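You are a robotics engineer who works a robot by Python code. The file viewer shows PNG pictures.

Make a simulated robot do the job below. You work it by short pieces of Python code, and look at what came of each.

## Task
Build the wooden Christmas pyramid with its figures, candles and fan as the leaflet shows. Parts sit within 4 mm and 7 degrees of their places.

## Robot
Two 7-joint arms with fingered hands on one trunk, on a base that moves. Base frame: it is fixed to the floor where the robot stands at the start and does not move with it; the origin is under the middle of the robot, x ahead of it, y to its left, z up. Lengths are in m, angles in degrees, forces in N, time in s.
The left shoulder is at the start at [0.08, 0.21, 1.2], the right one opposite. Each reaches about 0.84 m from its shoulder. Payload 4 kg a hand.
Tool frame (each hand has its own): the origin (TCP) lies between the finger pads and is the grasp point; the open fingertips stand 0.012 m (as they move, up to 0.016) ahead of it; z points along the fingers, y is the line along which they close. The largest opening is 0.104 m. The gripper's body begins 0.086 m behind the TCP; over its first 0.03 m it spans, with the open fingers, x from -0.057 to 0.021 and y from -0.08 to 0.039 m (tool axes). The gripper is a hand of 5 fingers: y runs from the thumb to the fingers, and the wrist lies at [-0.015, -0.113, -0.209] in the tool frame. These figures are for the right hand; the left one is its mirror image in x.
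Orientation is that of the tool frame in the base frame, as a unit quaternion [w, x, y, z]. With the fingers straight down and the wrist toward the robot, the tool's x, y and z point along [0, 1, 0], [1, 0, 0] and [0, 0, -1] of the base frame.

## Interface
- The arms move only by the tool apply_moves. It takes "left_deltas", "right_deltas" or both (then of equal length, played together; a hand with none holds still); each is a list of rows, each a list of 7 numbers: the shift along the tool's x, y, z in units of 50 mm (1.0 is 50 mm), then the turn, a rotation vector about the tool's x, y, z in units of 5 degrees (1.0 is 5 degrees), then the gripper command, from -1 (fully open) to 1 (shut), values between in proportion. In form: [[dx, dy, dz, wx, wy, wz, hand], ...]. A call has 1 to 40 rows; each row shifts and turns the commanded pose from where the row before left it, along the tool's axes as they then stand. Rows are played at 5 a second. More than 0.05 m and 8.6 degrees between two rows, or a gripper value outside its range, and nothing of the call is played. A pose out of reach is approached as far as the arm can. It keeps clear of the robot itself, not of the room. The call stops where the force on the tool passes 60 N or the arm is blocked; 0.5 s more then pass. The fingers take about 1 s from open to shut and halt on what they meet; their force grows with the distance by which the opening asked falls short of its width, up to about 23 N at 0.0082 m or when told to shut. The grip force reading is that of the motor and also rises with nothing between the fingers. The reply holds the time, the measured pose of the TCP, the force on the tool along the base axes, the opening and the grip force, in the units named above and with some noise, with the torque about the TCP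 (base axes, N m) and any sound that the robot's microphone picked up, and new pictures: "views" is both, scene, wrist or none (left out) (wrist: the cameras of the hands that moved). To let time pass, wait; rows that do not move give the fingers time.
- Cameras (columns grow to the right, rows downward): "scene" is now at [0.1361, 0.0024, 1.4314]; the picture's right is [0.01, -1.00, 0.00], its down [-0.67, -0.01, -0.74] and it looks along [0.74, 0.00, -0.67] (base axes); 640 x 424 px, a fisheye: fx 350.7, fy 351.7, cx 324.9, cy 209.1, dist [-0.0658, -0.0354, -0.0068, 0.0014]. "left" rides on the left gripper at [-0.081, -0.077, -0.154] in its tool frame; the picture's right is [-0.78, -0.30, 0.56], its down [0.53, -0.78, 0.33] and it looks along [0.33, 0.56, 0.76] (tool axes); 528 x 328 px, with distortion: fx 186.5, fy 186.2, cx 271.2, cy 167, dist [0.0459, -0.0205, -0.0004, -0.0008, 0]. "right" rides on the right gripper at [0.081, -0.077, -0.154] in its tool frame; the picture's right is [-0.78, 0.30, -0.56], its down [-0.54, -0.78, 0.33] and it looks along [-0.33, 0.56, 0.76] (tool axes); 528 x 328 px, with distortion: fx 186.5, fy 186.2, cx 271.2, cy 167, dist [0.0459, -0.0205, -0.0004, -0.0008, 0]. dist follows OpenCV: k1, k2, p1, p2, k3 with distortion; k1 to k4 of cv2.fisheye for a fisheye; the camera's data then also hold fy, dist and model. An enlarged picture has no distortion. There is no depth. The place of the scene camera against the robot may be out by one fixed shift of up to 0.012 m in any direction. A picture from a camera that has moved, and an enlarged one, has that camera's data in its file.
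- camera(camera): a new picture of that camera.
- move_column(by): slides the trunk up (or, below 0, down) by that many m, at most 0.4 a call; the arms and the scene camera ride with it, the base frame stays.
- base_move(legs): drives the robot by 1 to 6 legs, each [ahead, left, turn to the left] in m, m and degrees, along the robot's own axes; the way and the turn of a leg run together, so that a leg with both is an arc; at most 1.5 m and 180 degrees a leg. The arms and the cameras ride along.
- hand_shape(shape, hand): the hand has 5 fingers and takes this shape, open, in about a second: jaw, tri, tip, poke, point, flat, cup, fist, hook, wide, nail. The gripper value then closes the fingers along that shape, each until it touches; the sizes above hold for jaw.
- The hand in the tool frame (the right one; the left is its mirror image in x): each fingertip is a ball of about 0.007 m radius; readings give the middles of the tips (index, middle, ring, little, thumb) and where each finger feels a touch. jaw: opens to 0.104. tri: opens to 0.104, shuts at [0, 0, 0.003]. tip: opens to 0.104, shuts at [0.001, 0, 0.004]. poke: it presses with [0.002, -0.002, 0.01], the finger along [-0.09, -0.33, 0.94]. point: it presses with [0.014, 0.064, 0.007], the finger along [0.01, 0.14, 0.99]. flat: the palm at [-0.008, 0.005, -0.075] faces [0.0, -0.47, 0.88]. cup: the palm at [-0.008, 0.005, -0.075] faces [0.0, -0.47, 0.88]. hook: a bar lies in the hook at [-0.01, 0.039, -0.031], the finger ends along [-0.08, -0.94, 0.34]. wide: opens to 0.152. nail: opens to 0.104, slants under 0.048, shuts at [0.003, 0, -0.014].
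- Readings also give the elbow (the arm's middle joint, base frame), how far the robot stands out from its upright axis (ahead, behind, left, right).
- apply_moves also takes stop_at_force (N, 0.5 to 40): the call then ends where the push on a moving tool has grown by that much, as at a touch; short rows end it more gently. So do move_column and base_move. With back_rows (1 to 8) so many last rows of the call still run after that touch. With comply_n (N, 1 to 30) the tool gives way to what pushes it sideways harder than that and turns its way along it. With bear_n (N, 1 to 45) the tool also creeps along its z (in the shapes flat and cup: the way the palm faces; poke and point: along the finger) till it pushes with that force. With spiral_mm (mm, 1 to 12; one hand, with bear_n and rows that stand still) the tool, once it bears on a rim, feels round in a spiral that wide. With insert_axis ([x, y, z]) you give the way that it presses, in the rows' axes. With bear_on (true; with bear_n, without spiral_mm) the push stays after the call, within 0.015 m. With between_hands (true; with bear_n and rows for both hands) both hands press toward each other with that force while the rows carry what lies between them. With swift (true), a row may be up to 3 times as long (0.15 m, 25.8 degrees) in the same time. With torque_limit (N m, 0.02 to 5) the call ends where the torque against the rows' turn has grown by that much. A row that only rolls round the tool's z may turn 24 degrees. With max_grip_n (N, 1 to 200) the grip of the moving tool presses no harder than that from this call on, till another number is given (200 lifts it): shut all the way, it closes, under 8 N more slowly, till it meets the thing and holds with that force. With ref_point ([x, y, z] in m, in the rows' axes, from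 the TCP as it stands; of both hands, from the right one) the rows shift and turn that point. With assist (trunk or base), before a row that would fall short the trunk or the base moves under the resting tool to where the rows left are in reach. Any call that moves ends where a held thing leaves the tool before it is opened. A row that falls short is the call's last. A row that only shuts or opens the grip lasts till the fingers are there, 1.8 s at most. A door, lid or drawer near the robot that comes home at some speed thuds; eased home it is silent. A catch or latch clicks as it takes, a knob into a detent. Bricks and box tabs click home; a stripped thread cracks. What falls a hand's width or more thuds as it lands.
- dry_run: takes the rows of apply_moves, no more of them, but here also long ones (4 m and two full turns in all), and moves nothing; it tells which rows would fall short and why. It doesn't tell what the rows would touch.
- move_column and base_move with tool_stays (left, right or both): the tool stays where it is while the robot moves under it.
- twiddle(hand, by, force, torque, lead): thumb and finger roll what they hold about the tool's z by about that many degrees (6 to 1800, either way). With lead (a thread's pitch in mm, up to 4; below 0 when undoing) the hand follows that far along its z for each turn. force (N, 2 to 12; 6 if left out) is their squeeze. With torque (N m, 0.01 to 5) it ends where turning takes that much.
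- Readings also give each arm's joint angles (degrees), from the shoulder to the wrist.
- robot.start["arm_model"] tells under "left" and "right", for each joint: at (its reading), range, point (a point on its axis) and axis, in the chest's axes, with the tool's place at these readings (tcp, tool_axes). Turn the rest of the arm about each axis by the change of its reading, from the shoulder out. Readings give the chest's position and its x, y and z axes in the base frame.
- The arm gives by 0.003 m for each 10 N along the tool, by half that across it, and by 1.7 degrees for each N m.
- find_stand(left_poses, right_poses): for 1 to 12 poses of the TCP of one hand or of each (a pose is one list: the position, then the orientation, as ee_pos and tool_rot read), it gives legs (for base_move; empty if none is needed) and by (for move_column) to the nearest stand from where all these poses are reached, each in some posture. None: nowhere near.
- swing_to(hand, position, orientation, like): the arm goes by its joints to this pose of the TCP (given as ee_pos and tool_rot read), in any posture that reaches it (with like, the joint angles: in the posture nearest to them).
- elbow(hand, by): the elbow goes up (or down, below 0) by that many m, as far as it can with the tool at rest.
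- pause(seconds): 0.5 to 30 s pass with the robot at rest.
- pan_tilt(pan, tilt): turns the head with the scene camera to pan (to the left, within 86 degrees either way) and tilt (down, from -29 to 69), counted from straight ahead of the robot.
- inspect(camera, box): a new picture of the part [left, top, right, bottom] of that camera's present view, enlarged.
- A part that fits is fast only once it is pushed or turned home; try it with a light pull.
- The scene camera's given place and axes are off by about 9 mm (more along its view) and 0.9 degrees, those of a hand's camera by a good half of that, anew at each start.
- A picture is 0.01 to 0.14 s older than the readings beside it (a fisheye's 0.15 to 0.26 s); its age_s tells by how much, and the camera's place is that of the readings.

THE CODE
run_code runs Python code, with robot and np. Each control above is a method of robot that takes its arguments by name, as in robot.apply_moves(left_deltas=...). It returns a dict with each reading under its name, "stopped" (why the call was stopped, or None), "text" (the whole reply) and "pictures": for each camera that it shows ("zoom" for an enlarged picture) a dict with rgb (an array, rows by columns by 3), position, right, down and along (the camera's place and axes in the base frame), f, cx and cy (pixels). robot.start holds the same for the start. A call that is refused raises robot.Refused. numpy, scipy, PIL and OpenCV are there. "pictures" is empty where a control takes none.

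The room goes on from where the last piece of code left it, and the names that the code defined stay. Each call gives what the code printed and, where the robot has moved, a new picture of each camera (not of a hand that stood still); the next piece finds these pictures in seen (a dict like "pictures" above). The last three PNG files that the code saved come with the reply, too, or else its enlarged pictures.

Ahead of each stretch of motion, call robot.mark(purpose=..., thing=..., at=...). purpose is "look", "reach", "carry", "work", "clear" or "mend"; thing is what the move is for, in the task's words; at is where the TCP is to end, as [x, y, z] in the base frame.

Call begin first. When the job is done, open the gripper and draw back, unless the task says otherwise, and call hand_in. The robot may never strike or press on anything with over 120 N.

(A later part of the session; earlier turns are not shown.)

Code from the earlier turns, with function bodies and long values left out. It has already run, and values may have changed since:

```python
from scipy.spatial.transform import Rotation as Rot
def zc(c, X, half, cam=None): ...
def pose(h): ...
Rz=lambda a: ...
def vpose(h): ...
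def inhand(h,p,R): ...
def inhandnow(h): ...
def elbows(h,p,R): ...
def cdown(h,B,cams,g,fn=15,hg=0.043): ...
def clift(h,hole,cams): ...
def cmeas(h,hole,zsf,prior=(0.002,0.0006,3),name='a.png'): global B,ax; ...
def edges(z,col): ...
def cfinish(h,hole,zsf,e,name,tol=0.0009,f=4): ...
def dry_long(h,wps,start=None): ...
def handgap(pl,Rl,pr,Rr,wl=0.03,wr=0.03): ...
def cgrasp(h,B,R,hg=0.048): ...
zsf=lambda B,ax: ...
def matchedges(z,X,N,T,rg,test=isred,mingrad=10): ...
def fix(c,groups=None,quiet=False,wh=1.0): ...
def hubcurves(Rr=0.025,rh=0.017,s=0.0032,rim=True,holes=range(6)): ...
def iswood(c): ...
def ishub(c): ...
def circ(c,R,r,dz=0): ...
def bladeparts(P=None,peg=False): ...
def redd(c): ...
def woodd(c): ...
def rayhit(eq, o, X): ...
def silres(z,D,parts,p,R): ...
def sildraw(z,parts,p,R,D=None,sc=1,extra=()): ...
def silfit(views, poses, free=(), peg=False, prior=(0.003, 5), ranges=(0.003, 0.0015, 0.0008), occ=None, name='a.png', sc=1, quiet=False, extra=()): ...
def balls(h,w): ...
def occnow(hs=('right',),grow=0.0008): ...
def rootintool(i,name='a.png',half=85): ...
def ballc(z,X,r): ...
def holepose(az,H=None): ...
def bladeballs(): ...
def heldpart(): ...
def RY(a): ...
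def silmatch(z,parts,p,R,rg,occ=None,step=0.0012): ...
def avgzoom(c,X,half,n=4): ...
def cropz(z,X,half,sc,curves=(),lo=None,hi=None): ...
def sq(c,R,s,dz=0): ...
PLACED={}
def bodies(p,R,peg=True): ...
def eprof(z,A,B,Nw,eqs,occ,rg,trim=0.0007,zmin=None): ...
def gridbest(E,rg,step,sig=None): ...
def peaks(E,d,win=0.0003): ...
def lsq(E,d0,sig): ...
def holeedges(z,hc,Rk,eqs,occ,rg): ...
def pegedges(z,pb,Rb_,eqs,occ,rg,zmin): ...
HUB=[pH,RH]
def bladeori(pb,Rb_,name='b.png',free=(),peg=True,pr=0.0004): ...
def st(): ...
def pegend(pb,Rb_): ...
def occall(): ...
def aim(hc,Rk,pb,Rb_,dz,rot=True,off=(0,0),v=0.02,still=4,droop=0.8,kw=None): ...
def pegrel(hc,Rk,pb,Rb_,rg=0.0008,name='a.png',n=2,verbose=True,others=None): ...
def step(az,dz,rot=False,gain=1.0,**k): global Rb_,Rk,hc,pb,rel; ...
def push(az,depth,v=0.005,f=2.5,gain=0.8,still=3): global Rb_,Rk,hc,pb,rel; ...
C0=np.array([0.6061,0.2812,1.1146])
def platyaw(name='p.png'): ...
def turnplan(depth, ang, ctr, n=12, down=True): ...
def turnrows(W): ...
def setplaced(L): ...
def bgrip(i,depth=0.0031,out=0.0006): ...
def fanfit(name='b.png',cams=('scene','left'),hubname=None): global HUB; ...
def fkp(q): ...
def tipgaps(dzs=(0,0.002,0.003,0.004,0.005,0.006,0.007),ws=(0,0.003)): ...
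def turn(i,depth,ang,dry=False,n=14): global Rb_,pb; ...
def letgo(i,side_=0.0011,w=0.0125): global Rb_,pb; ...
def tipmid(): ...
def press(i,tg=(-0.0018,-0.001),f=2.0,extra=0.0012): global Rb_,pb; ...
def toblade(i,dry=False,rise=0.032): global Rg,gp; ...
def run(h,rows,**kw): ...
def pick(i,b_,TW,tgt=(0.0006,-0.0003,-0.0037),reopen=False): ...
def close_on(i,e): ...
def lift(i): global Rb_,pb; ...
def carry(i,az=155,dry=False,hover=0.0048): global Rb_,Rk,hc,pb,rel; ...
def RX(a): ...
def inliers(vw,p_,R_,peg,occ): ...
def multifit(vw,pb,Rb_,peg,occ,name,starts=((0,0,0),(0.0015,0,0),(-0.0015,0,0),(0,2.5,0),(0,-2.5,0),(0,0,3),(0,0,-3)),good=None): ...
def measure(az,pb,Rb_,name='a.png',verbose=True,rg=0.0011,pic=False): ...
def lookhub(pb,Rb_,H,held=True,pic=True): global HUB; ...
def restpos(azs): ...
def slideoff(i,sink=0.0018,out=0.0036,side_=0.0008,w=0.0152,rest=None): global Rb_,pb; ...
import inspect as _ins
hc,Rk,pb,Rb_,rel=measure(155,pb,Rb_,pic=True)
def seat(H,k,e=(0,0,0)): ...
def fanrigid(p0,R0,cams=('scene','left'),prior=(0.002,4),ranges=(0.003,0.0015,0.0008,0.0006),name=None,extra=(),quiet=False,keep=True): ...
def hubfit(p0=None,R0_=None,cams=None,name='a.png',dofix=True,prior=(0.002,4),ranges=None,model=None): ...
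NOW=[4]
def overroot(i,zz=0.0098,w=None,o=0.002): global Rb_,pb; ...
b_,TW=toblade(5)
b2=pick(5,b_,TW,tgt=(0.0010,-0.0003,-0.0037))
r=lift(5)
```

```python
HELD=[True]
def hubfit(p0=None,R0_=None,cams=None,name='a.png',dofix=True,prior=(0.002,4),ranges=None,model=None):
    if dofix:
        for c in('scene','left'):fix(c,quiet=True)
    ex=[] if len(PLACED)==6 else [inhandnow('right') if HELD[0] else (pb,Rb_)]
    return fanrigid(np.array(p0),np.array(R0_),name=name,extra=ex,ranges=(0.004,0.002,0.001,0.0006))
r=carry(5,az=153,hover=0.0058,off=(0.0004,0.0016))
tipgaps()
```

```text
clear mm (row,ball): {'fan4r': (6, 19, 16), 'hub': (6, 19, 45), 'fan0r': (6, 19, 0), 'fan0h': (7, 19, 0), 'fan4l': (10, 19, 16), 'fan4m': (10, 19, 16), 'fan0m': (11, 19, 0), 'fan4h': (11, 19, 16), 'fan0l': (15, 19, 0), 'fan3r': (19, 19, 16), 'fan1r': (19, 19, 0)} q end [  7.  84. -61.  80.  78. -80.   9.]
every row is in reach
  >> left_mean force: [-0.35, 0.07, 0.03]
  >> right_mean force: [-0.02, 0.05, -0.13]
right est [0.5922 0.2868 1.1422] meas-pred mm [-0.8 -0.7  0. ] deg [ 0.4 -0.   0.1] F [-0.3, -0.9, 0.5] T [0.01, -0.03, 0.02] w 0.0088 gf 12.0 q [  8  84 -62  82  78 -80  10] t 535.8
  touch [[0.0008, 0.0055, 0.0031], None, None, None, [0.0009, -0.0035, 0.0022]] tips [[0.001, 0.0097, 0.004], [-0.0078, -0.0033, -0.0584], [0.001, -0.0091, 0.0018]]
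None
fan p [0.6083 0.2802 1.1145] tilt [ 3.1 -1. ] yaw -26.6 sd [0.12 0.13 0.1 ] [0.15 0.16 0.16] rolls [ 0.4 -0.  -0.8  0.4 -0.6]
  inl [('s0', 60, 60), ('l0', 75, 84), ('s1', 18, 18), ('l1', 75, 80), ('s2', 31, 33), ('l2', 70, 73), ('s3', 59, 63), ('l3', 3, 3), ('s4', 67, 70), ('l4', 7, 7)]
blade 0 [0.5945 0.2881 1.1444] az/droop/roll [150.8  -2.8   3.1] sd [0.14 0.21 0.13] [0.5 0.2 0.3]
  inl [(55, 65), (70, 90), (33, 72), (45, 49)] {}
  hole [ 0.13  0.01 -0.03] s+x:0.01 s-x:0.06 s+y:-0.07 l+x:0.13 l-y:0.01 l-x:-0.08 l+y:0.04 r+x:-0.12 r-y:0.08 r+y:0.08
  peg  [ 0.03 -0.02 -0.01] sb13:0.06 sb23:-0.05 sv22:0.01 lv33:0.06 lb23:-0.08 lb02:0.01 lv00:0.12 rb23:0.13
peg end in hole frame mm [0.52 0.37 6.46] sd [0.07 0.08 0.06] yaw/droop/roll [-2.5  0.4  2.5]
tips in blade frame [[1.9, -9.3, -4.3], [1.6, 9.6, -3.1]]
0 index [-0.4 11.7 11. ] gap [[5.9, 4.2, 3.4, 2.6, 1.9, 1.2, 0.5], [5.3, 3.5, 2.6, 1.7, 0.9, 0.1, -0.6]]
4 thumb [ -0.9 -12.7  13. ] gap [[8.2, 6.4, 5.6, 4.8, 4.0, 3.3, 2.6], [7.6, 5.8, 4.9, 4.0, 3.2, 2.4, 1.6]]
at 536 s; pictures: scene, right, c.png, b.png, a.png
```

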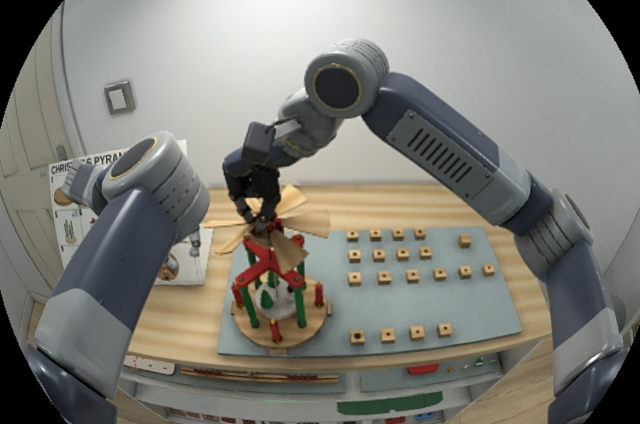

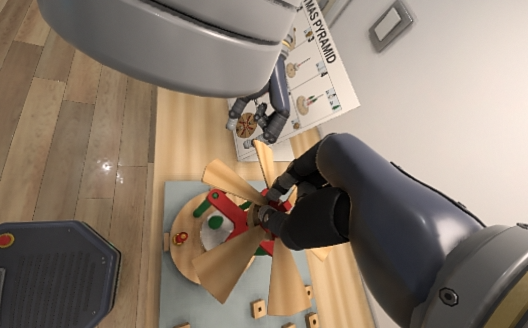

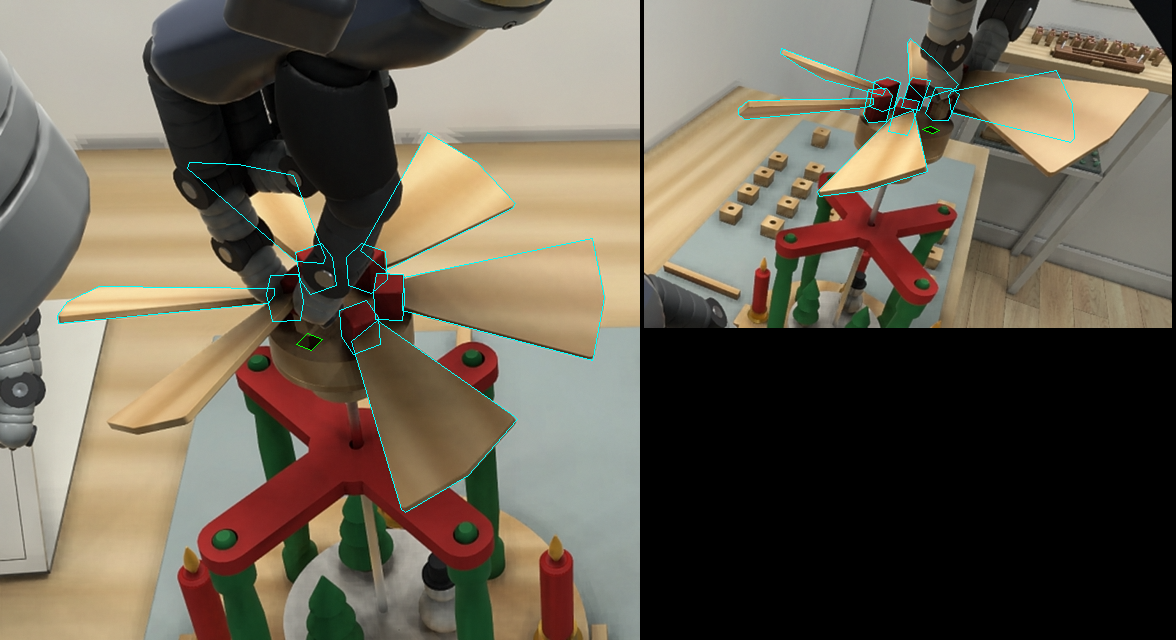

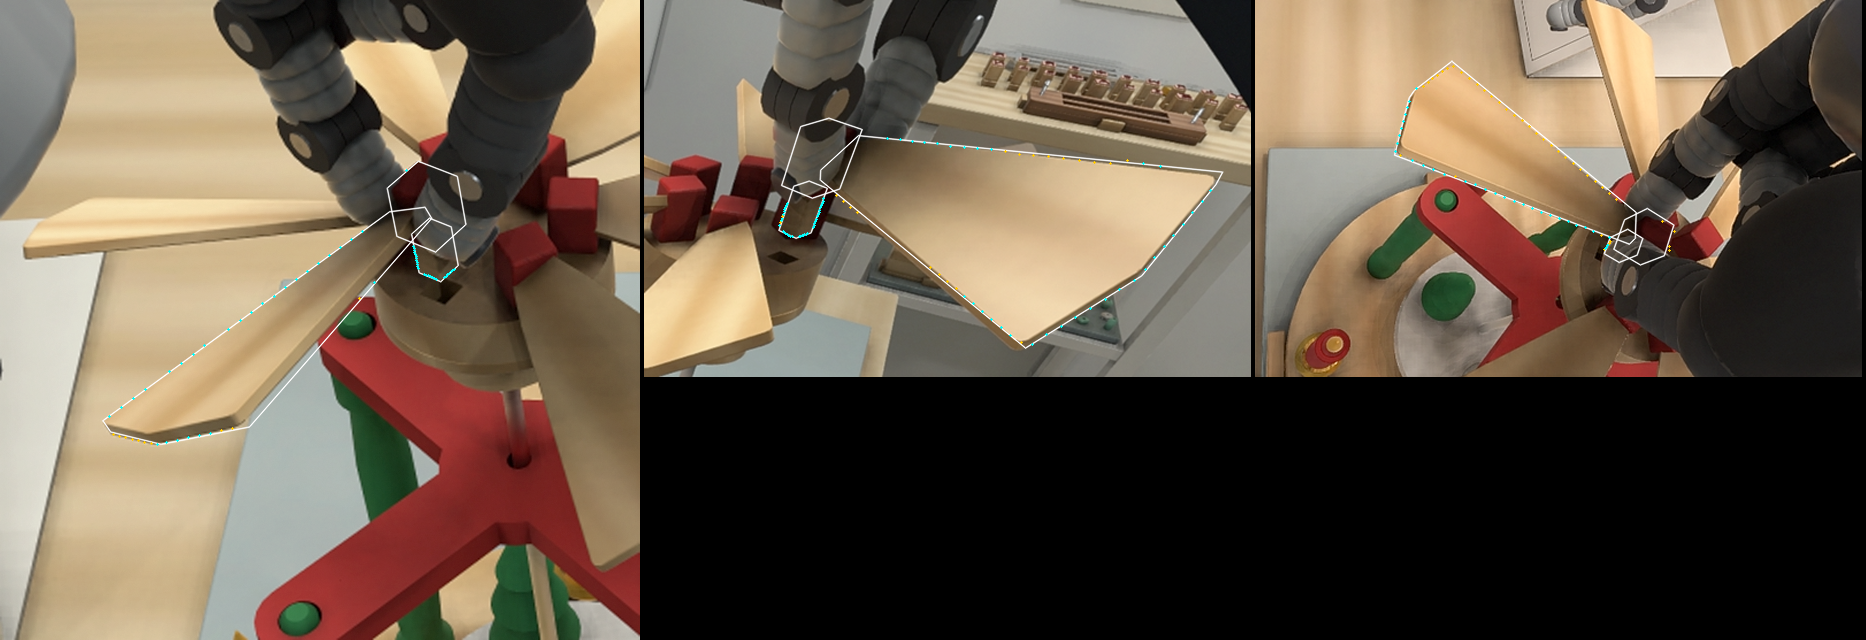

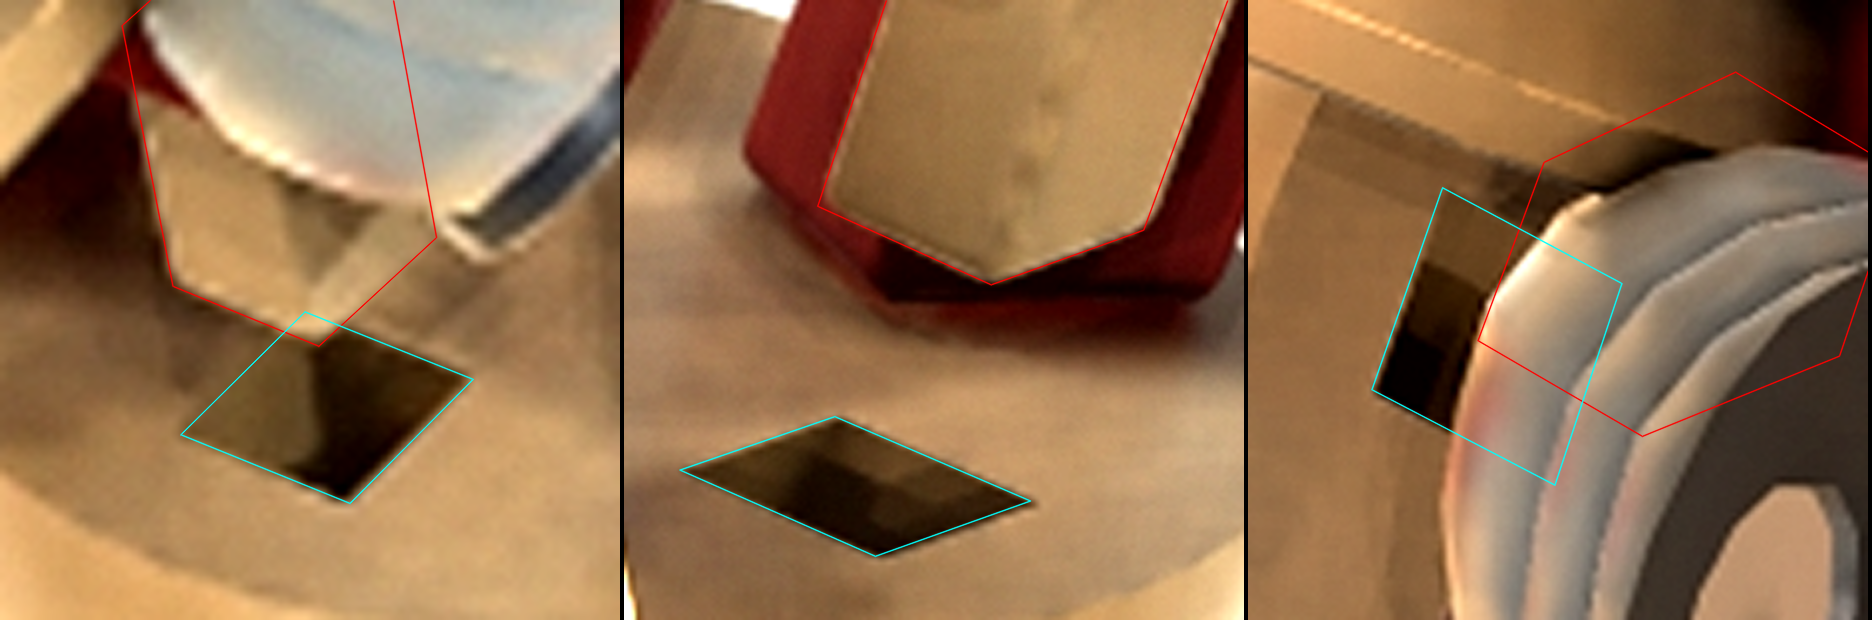

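```python
vw=[(zc('scene',pb+Rb_@[0.03,0,-0.01],40),0),(zc('left',pb+Rb_@[0.03,0,-0.005],75),0),(zc('right',pb+Rb_@[0.03,0,-0.005],85),0),(zc('left',pb-[0,0,0.015],26),0)]
st=[(dy,yw,rl) for dy in(0,-0.001) for yw in(0,-1.5) for rl in(0,2.5,5)]
p2,R2=multifit(vw,pb,Rb_,True,occall(),'b.png',starts=st)
print(Rot.from_matrix(Rk.T@R2).as_euler('ZYX',degrees=True).round(1),(Rk.T@(pegend(p2,R2)-hc)*1e3).round(2))
```

```text
blade 0 [0.5945 0.2886 1.1444] az/droop/roll [150.1  -2.2   4.6] sd [0.11 0.18 0.11] [0.4 0.2 0.2]
  inl [(86, 86), (97, 101), (14, 54), (53, 53)] {}
[-3.3  1.   4. ] [0.54 0.5  6.51]
at 536 s; pictures: b.png
```

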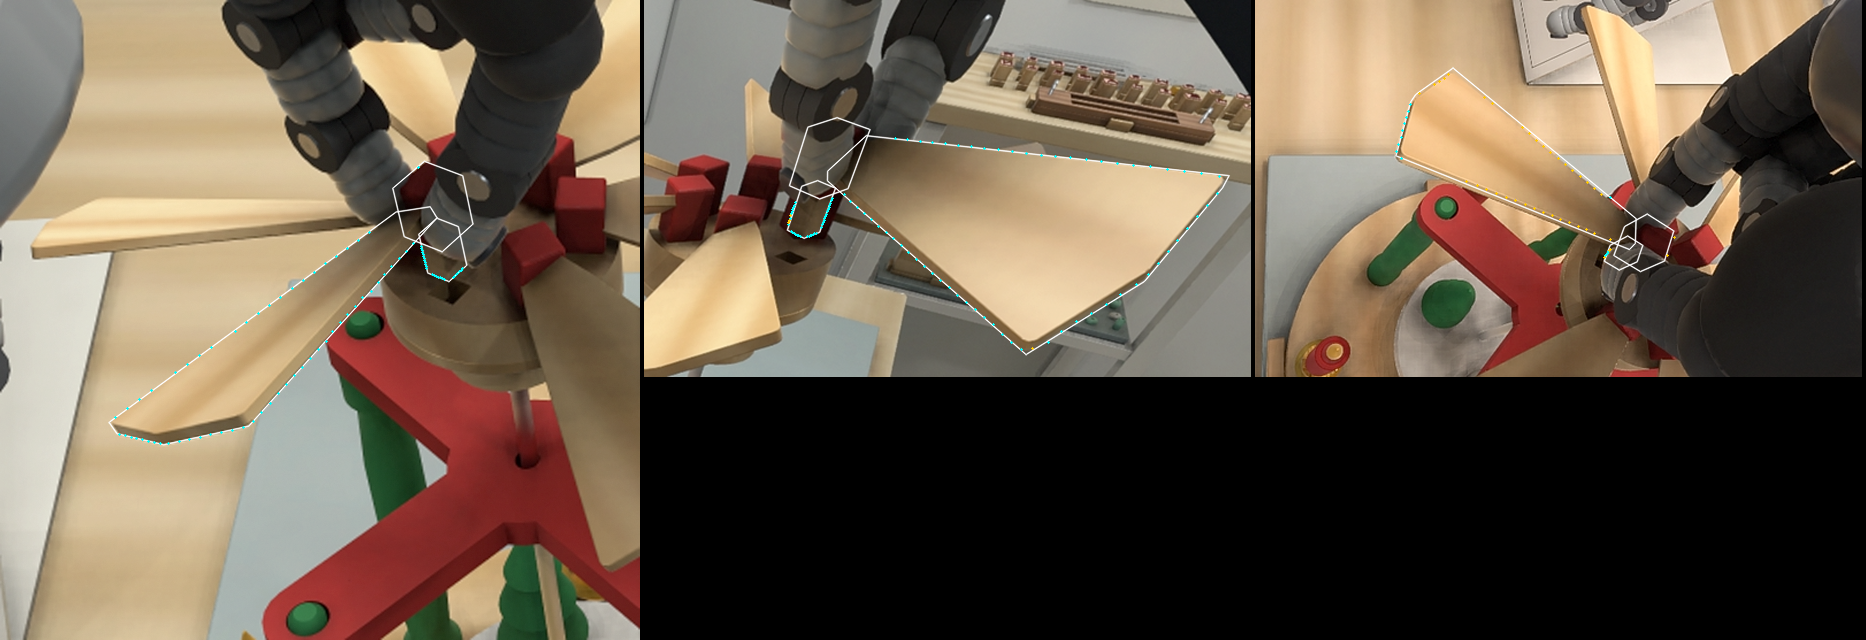

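```python
pb,Rb_=p2,R2;inhand('right',pb,Rb_);rel=Rk.T@(pegend(pb,Rb_)-hc)
def multifit(vw,pb,Rb_,peg,occ,name,starts=((0,0,0),(0.0015,0,0),(-0.0015,0,0),(0,2.5,0),(0,-2.5,0),(0,0,3),(0,0,-3),(0,2.5,-3.5),(0,-2.5,3.5)),good=None):
    best_=None
    for dy,yw,rl in starts:
        ps,_=silfit(vw,[(pb+dy*Rb_[:,1],Rb_@Rz(yw)@RX(rl))],peg=peg,prior=(0.002,(3,3,3)),occ=occ,ranges=(0.004,0.002,0.001,0.0006),name=None,quiet=True);n=inliers(vw,*ps[0],peg,occ)
        if best_ is None or n>best_[0]:best_=(n,ps[0])
        if good and n>good+35:break
    ps,_=silfit(vw,[best_[1]],peg=peg,prior=(0.0015,(2,2,2)),occ=occ,ranges=(0.0008,0.0005),name=name);return ps[0]
r=step(153,0.0019,rot=True,still=3,gain=1.0)
tipgaps()
```

```text
>> left_mean force: [0.09, -0.33, 0.16]
  >> right_mean force: [0.27, 0.48, 0.19]
right est [0.5922 0.2854 1.1374] meas-pred mm [ 0.5 -0.7 -0.2] deg [-0.4  0.1 -0. ] F [0.5, 0.0, -0.4] T [0.02, 0.01, -0.03] w 0.0088 gf 12.4 q [ 11  81 -61  84  79 -76   6] t 537.5
  touch [[0.0007, 0.0062, 0.0031], None, None, None, [0.0005, -0.0036, 0.0023]] tips [[0.001, 0.0097, 0.004], [-0.0078, -0.0033, -0.0584], [0.001, -0.0091, 0.0018]]
fan p [0.6083 0.2802 1.1145] tilt [ 3.1 -1.1] yaw -26.4 sd [0.12 0.12 0.1 ] [0.14 0.16 0.16] rolls [ 0.4 -0.  -0.8  0.4 -0.7]
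  inl [('s0', 58, 59), ('l0', 75, 83), ('s1', 23, 24), ('l1', 78, 81), ('s2', 20, 20), ('l2', 71, 73), ('s3', 61, 64), ('l3', 3, 4), ('s4', 60, 64), ('l4', 12, 18)]
blade 0 [0.5946 0.2856 1.1396] az/droop/roll [153.3  -2.2   1.1] sd [0.11 0.17 0.13] [0.3 0.2 0.2]
  inl [(83, 85), (89, 100), (65, 73), (45, 53)] {}
peg end in hole frame mm [-1.38  1.53  1.46] sd [0.08 0.09 0.07] yaw/droop/roll [-0.3  1.1  0.7]
cmd [ 0.46  0.28 -4.63] peg [ 0.93 -1.73 -5.16] hand [ 0.29 -1.79 -5.15] tips changed False
tips in blade frame [[2.4, -9.9, -4.1], [1.7, 9.0, -3.4]]
0 index [-1.6 11.6  6.4] gap [[2.3, 0.9, 0.3, -0.1, -0.5, -0.7, -0.7], [1.5, -0.0, -0.7, -1.3, -1.7, -2.0, -2.2]]
4 thumb [ -0.5 -10.5   7.4] gap [[2.2, 0.7, -0.0, -0.7, -1.2, -1.6, -1.8], [1.3, -0.4, -1.2, -2.0, -2.6, -3.1, -3.4]]
at 538 s; pictures: scene, right, a.png
```

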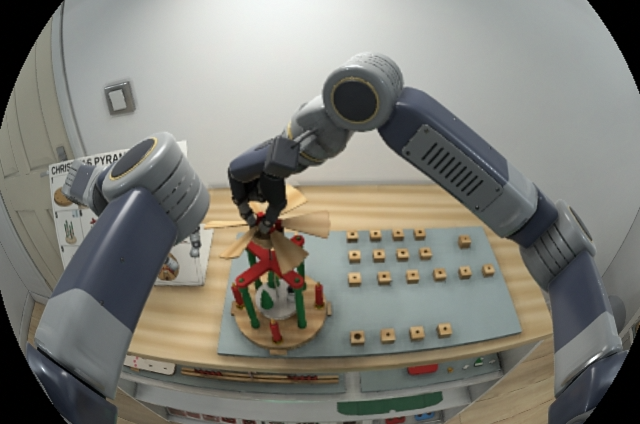

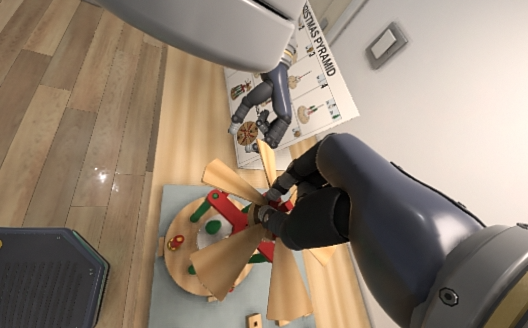

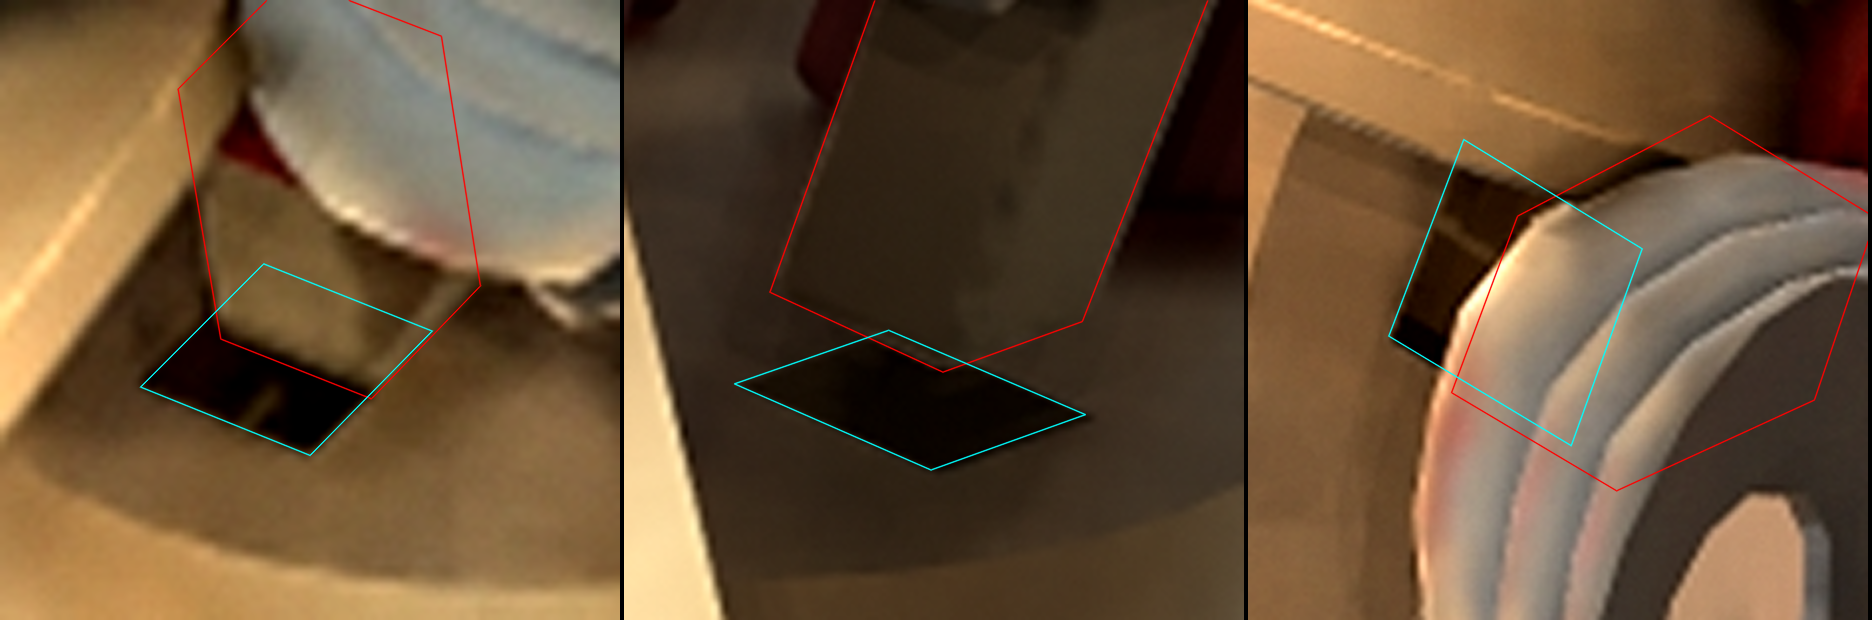

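```python
r=step(153,0.0009,still=3,gain=0.88)
tipgaps()
```

```text
>> left_mean force: [0.08, -0.02, 0.1]
  >> right_mean force: [-0.09, 0.0, 0.12]
right est [0.5917 0.2876 1.1372] meas-pred mm [0.  0.9 0.6] deg [-0.2  0.1 -0. ] F [0.5, -0.9, -0.2] T [-0.04, -0.03, 0.01] w 0.0101 gf 12.4 q [ 10  81 -61  84  79 -76   6] t 538.6
  touch [[0.0013, 0.0052, 0.0032], None, None, None, [-0.0002, -0.0051, 0.0016]] tips [[0.0007, 0.0086, 0.0023], [-0.0078, -0.0033, -0.0584], [-0.0015, -0.0101, 0.002]]
fan p [0.6084 0.2801 1.1144] tilt [ 3.1 -1.3] yaw -26.4 sd [0.12 0.12 0.1 ] [0.15 0.16 0.16] rolls [ 0.4  0.2 -0.6  0.3 -0.4]
  inl [('s0', 57, 57), ('l0', 74, 78), ('s1', 26, 28), ('l1', 73, 78), ('s2', 23, 23), ('l2', 70, 73), ('s3', 61, 63), ('l3', 0, 0), ('s4', 62, 64), ('l4', 20, 21)]
blade 0 [0.5945 0.2869 1.1396] az/droop/roll [161.2  -1.6  -2.9] sd [0.1  0.21 0.13] [0.4 0.2 0.3]
  inl [(72, 73), (88, 92), (59, 69), (46, 47)] {}
peg end in hole frame mm [-0.78 -0.94  1.64] sd [0.1  0.12 0.07] yaw/droop/roll [ 7.6  1.7 -2.7]
cmd [-0.52  1.76 -0.5 ] peg [0.66 2.47 0.19] hand [-0.37  2.39 -0.64] tips changed True
tips in blade frame [[1.4, -9.7, -3.9], [1.3, 9.2, -4.0]]
0 index [-0.3 12.1  7.4] gap [[3.3, 1.9, 1.3, 0.8, 0.3, 0.0, -0.2], [2.6, 1.0, 0.3, -0.3, -0.9, -1.3, -1.6]]
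4 thumb [ -1.9 -10.1   6.3] gap [[1.2, -0.3, -1.0, -1.5, -1.9, -2.2, -2.2], [0.2, -1.5, -2.2, -2.9, -3.4, -3.7, -3.8]]
at 539 s; pictures: scene, a.png
```

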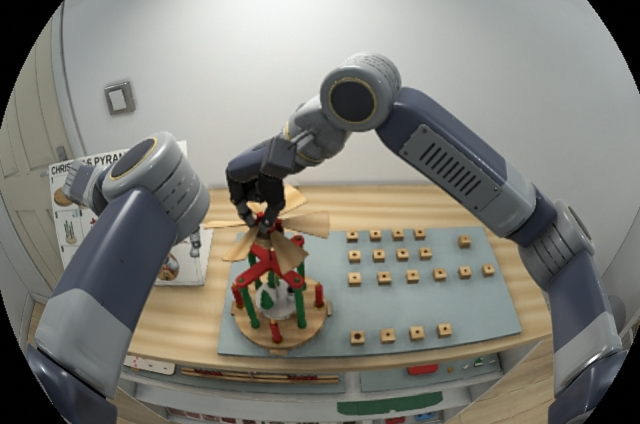

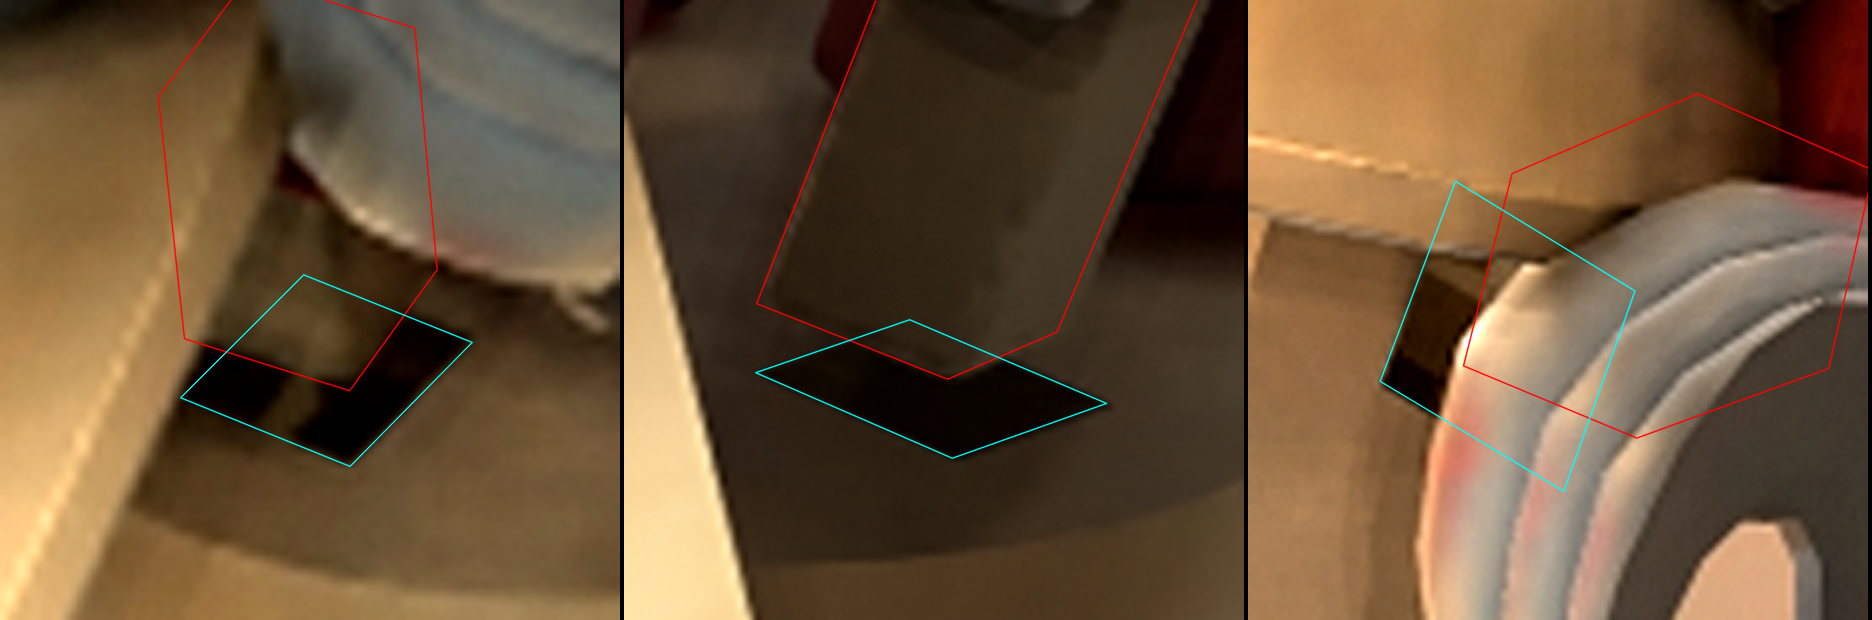

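```python
Rk=Rk@Rz(2.0)@RX(-0.5)
r=step(153,0.0014,rot=True,still=3,gain=0.8)
tipgaps()
```

```text
>> left_mean force: [-0.12, 0.22, -0.11]
  >> right_mean force: [0.08, -0.01, -0.21]
right est [0.5916 0.2881 1.1366] meas-pred mm [ 0.3  0.4 -0.8] deg [ 0.2 -0.3 -0. ] F [-0.1, 0.7, -0.6] T [0.0, 0.03, -0.03] w 0.01 gf 12.0 q [ 10  83 -62  85  76 -78  13] t 540.4
  touch [[0.001, 0.0055, 0.0026], None, None, None, [-0.0001, -0.005, 0.0017]] tips [[0.0007, 0.0086, 0.0023], [-0.0078, -0.0033, -0.0584], [-0.0004, -0.0096, 0.0015]]
fan p [0.6086 0.2802 1.1145] tilt [ 3.2 -1.6] yaw -26.3 sd [0.12 0.12 0.1 ] [0.15 0.16 0.16] rolls [ 0.4 -0.5 -0.5  0.3 -0.2]
  inl [('s0', 57, 58), ('l0', 72, 77), ('s1', 18, 23), ('l1', 77, 81), ('s2', 26, 26), ('l2', 70, 72), ('s3', 57, 59), ('l3', 0, 0), ('s4', 62, 63), ('l4', 18, 19)]
blade 0 [0.5934 0.2874 1.1386] az/droop/roll [154.1  -2.3  -0.8] sd [0.11 0.17 0.14] [0.3 0.2 0.2]
  inl [(71, 75), (91, 100), (66, 68), (48, 51)] {}
peg end in hole frame mm [0.72 0.07 0.4 ] sd [0.15 0.11 0.08] yaw/droop/roll [ 0.4  1.3 -0.8]
cmd [-0.91 -0.4  -0.2 ] peg [-1.7  -0.14 -1.06] hand [-1.    0.27 -0.4 ] tips changed True
tips in blade frame [[1.5, -9.5, -3.2], [1.8, 8.8, -2.8]]
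0 index [-0.3 12.5  6.5] gap [[3.0, 1.8, 1.2, 0.8, 0.5, 0.3, 0.2], [2.0, 0.5, -0.1, -0.7, -1.1, -1.4, -1.5]]
4 thumb [ -0.4 -12.9   6.8] gap [[3.5, 2.2, 1.7, 1.2, 0.9, 0.7, 0.6], [2.5, 1.1, 0.6, 0.0, -0.3, -0.6, -0.7]]
at 540 s; pictures: scene, right, a.png
```

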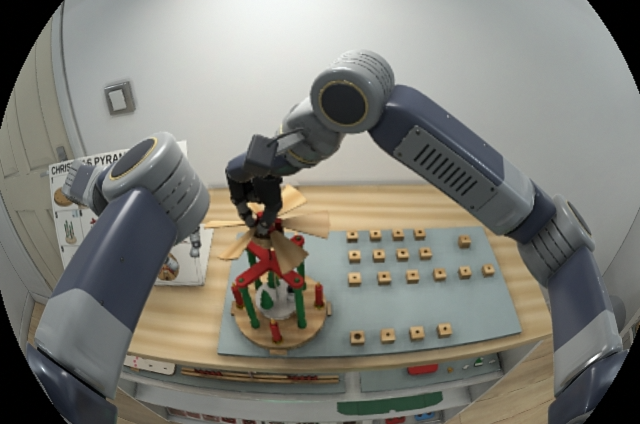

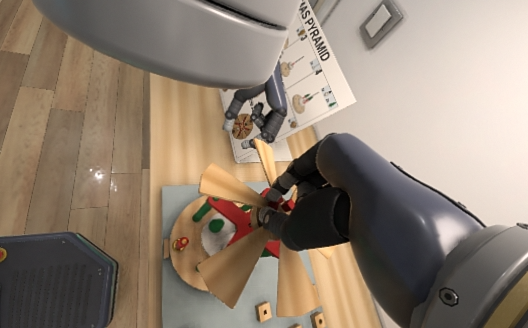

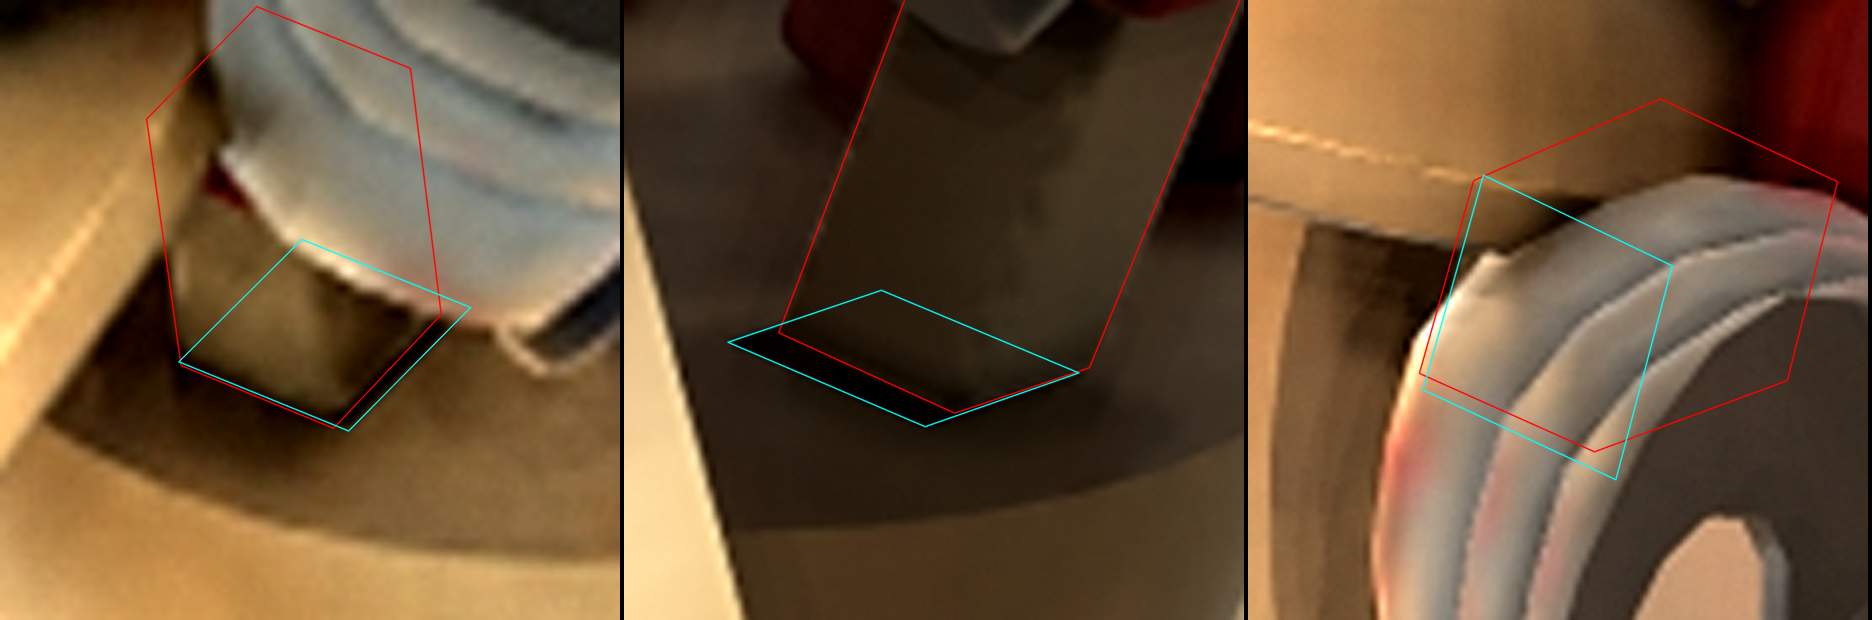

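```python
r=push(153,0.0019,v=0.006,gain=0.85)
tipgaps()
```

```text
>> left_mean force: [-0.11, -0.04, -0.05]
  >> right_mean force: [-0.32, -0.06, -0.06]
right est [0.5923 0.2884 1.1341] meas-pred mm [ 0.6  1.2 -0.6] deg [ 0.2 -0.2  0.1] F [0.1, -0.5, 0.3] T [0.02, 0.0, 0.0] w 0.0093 gf 12.5 q [ 10  82 -63  85  76 -77  13] t 541.8
  touch [[0.0003, 0.0042, 0.0033], None, None, None, [-0.0001, -0.0042, 0.0023]] tips [[0.0012, 0.0109, 0.0034], [-0.0078, -0.0033, -0.0584], [-0.0004, -0.0096, 0.0015]]
None
fan p [0.6089 0.2804 1.1145] tilt [ 3.2 -1.7] yaw -27.0 sd [0.12 0.12 0.11] [0.15 0.16 0.16] rolls [ 0.3  0.3 -0.2  0.2 -0.1]
  inl [('s0', 59, 59), ('l0', 65, 73), ('s1', 26, 26), ('l1', 73, 80), ('s2', 24, 25), ('l2', 67, 69), ('s3', 56, 58), ('l3', 0, 0), ('s4', 62, 62), ('l4', 22, 24)]
blade 0 [0.5944 0.2877 1.1357] az/droop/roll [152.8  -2.1  -0.4] sd [0.13 0.21 0.18] [0.4 0.2 0.3]
  inl [(57, 58), (65, 75), (62, 67), (26, 31)] {}
peg end in hole frame mm [ 0.05 -0.35 -2.34] sd [0.15 0.19 0.41] yaw/droop/roll [-0.3  1.5 -0.3]
cmd [ 0.45 -0.16 -2.33] peg [ 1.03  0.47 -2.73] hand [ 1.1  -0.06 -2.68]
tips in blade frame [[1.8, -11.2, -4.1], [1.3, 9.4, -2.8]]
0 index [ 1.6 11.   2.9] gap [[-0.2, -1.0, -1.1, -1.1, -1.2, -1.3, -1.3], [-1.6, -2.5, -2.7, -2.8, -2.8, -2.9, -3.0]]
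4 thumb [ -0.7 -11.9   4.1] gap [[1.1, 0.2, -0.1, -0.2, -0.3, -0.3, -0.4], [0.0, -1.0, -1.4, -1.6, -1.6, -1.7, -1.7]]
at 542 s; pictures: scene, c.png, b.png, a.png
```

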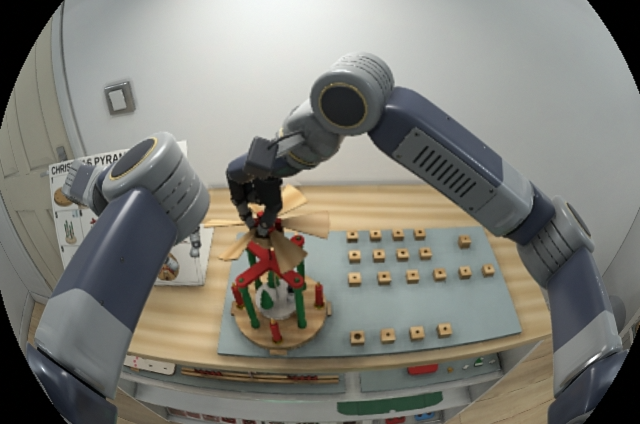

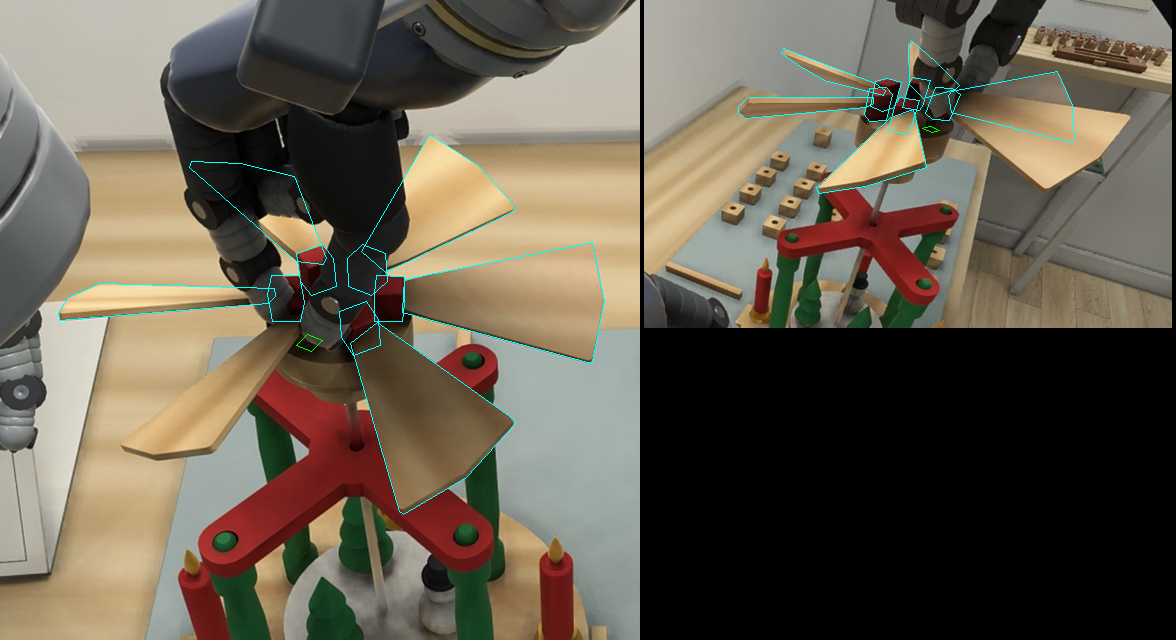

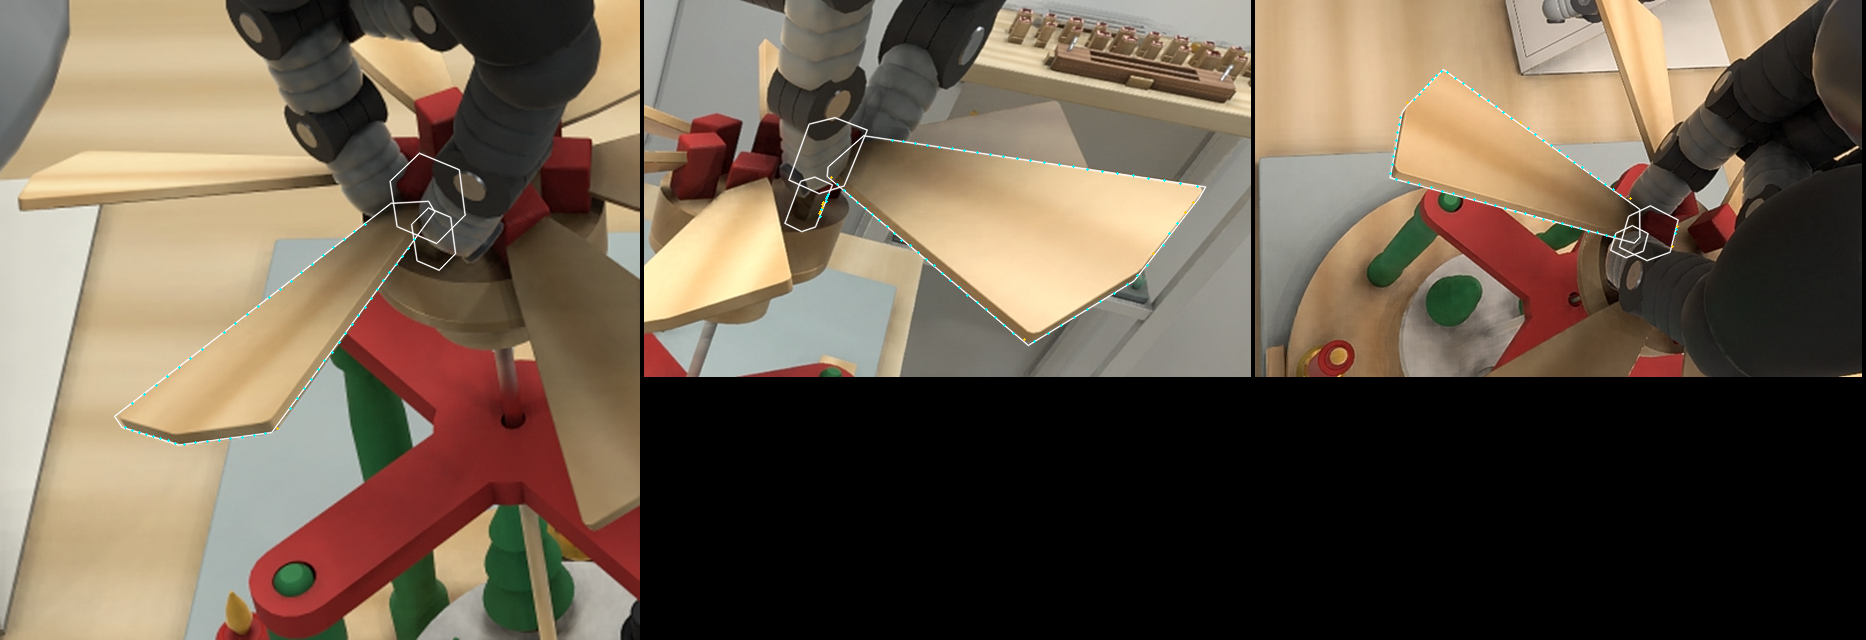

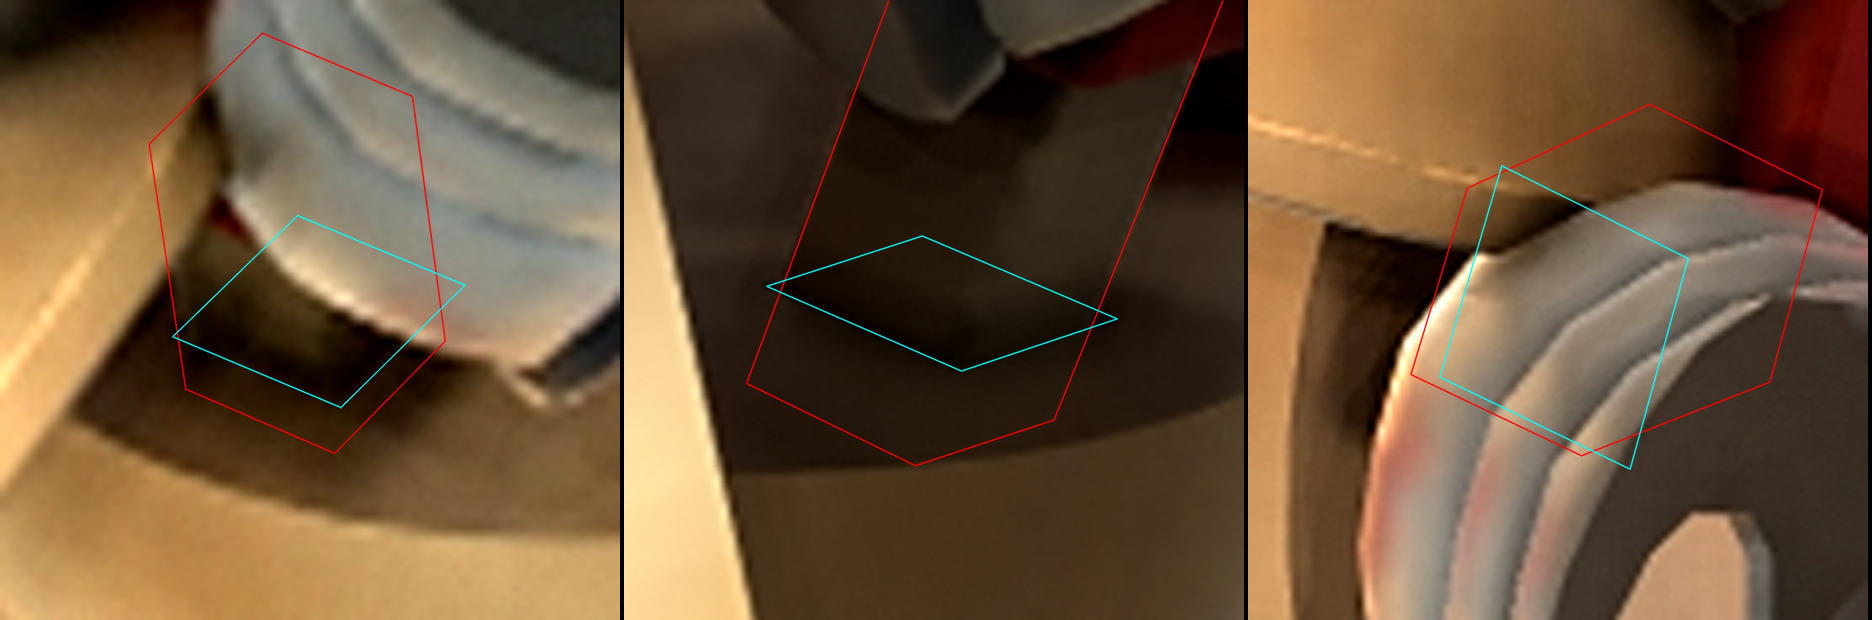

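```python
p,R=pose('right');pv,Rv=vpose('right')
yaw=np.degrees(np.arctan2(HUB[1][1,0],HUB[1][0,0]));Hn=(np.r_[C0[:2],HUB[0][2]],Rz(yaw));Q=Hn[1]@HUB[1].T;rv=Rot.from_matrix(Q).as_rotvec()
dsink=-Rk[:,2]*(0.0056+rel[2]);W=[(p,R,1)]
N=8
for k in range(1,N+1):
    a=min(1,k/5);s=max(0,(k-2)/(N-2));Qs=Rot.from_rotvec(rv*s).as_matrix();c=HUB[0]+(Hn[0]-HUB[0])*s
    W.append((p+(c+Qs@(pv+dsink*a-HUB[0])-pv),Qs@R,1))
rows=turnrows(W[1:]); print(np.array(rows).round(3))
print(robot.dry_run(right_deltas=rows)['text'].split('\n')[0],(W[-1][0]-p)*1e3)
```

```text
[[-0.001 -0.     0.013  0.     0.     0.     1.   ]
 [-0.001 -0.     0.013  0.     0.     0.     1.   ]
 [ 0.012 -0.003  0.018 -0.004 -0.121 -0.003  1.   ]
 [ 0.012 -0.003  0.018 -0.004 -0.121 -0.003  1.   ]
 [ 0.012 -0.003  0.018 -0.004 -0.121 -0.003  1.   ]
 [ 0.013 -0.003  0.005 -0.004 -0.121 -0.003  1.   ]
 [ 0.013 -0.003  0.005 -0.004 -0.121 -0.003  1.   ]
 [ 0.013 -0.003  0.005 -0.004 -0.121 -0.003  1.   ]]
every row is in reach [-3.9313  1.3792 -4.396 ]
at 542 s; pictures: scene
```

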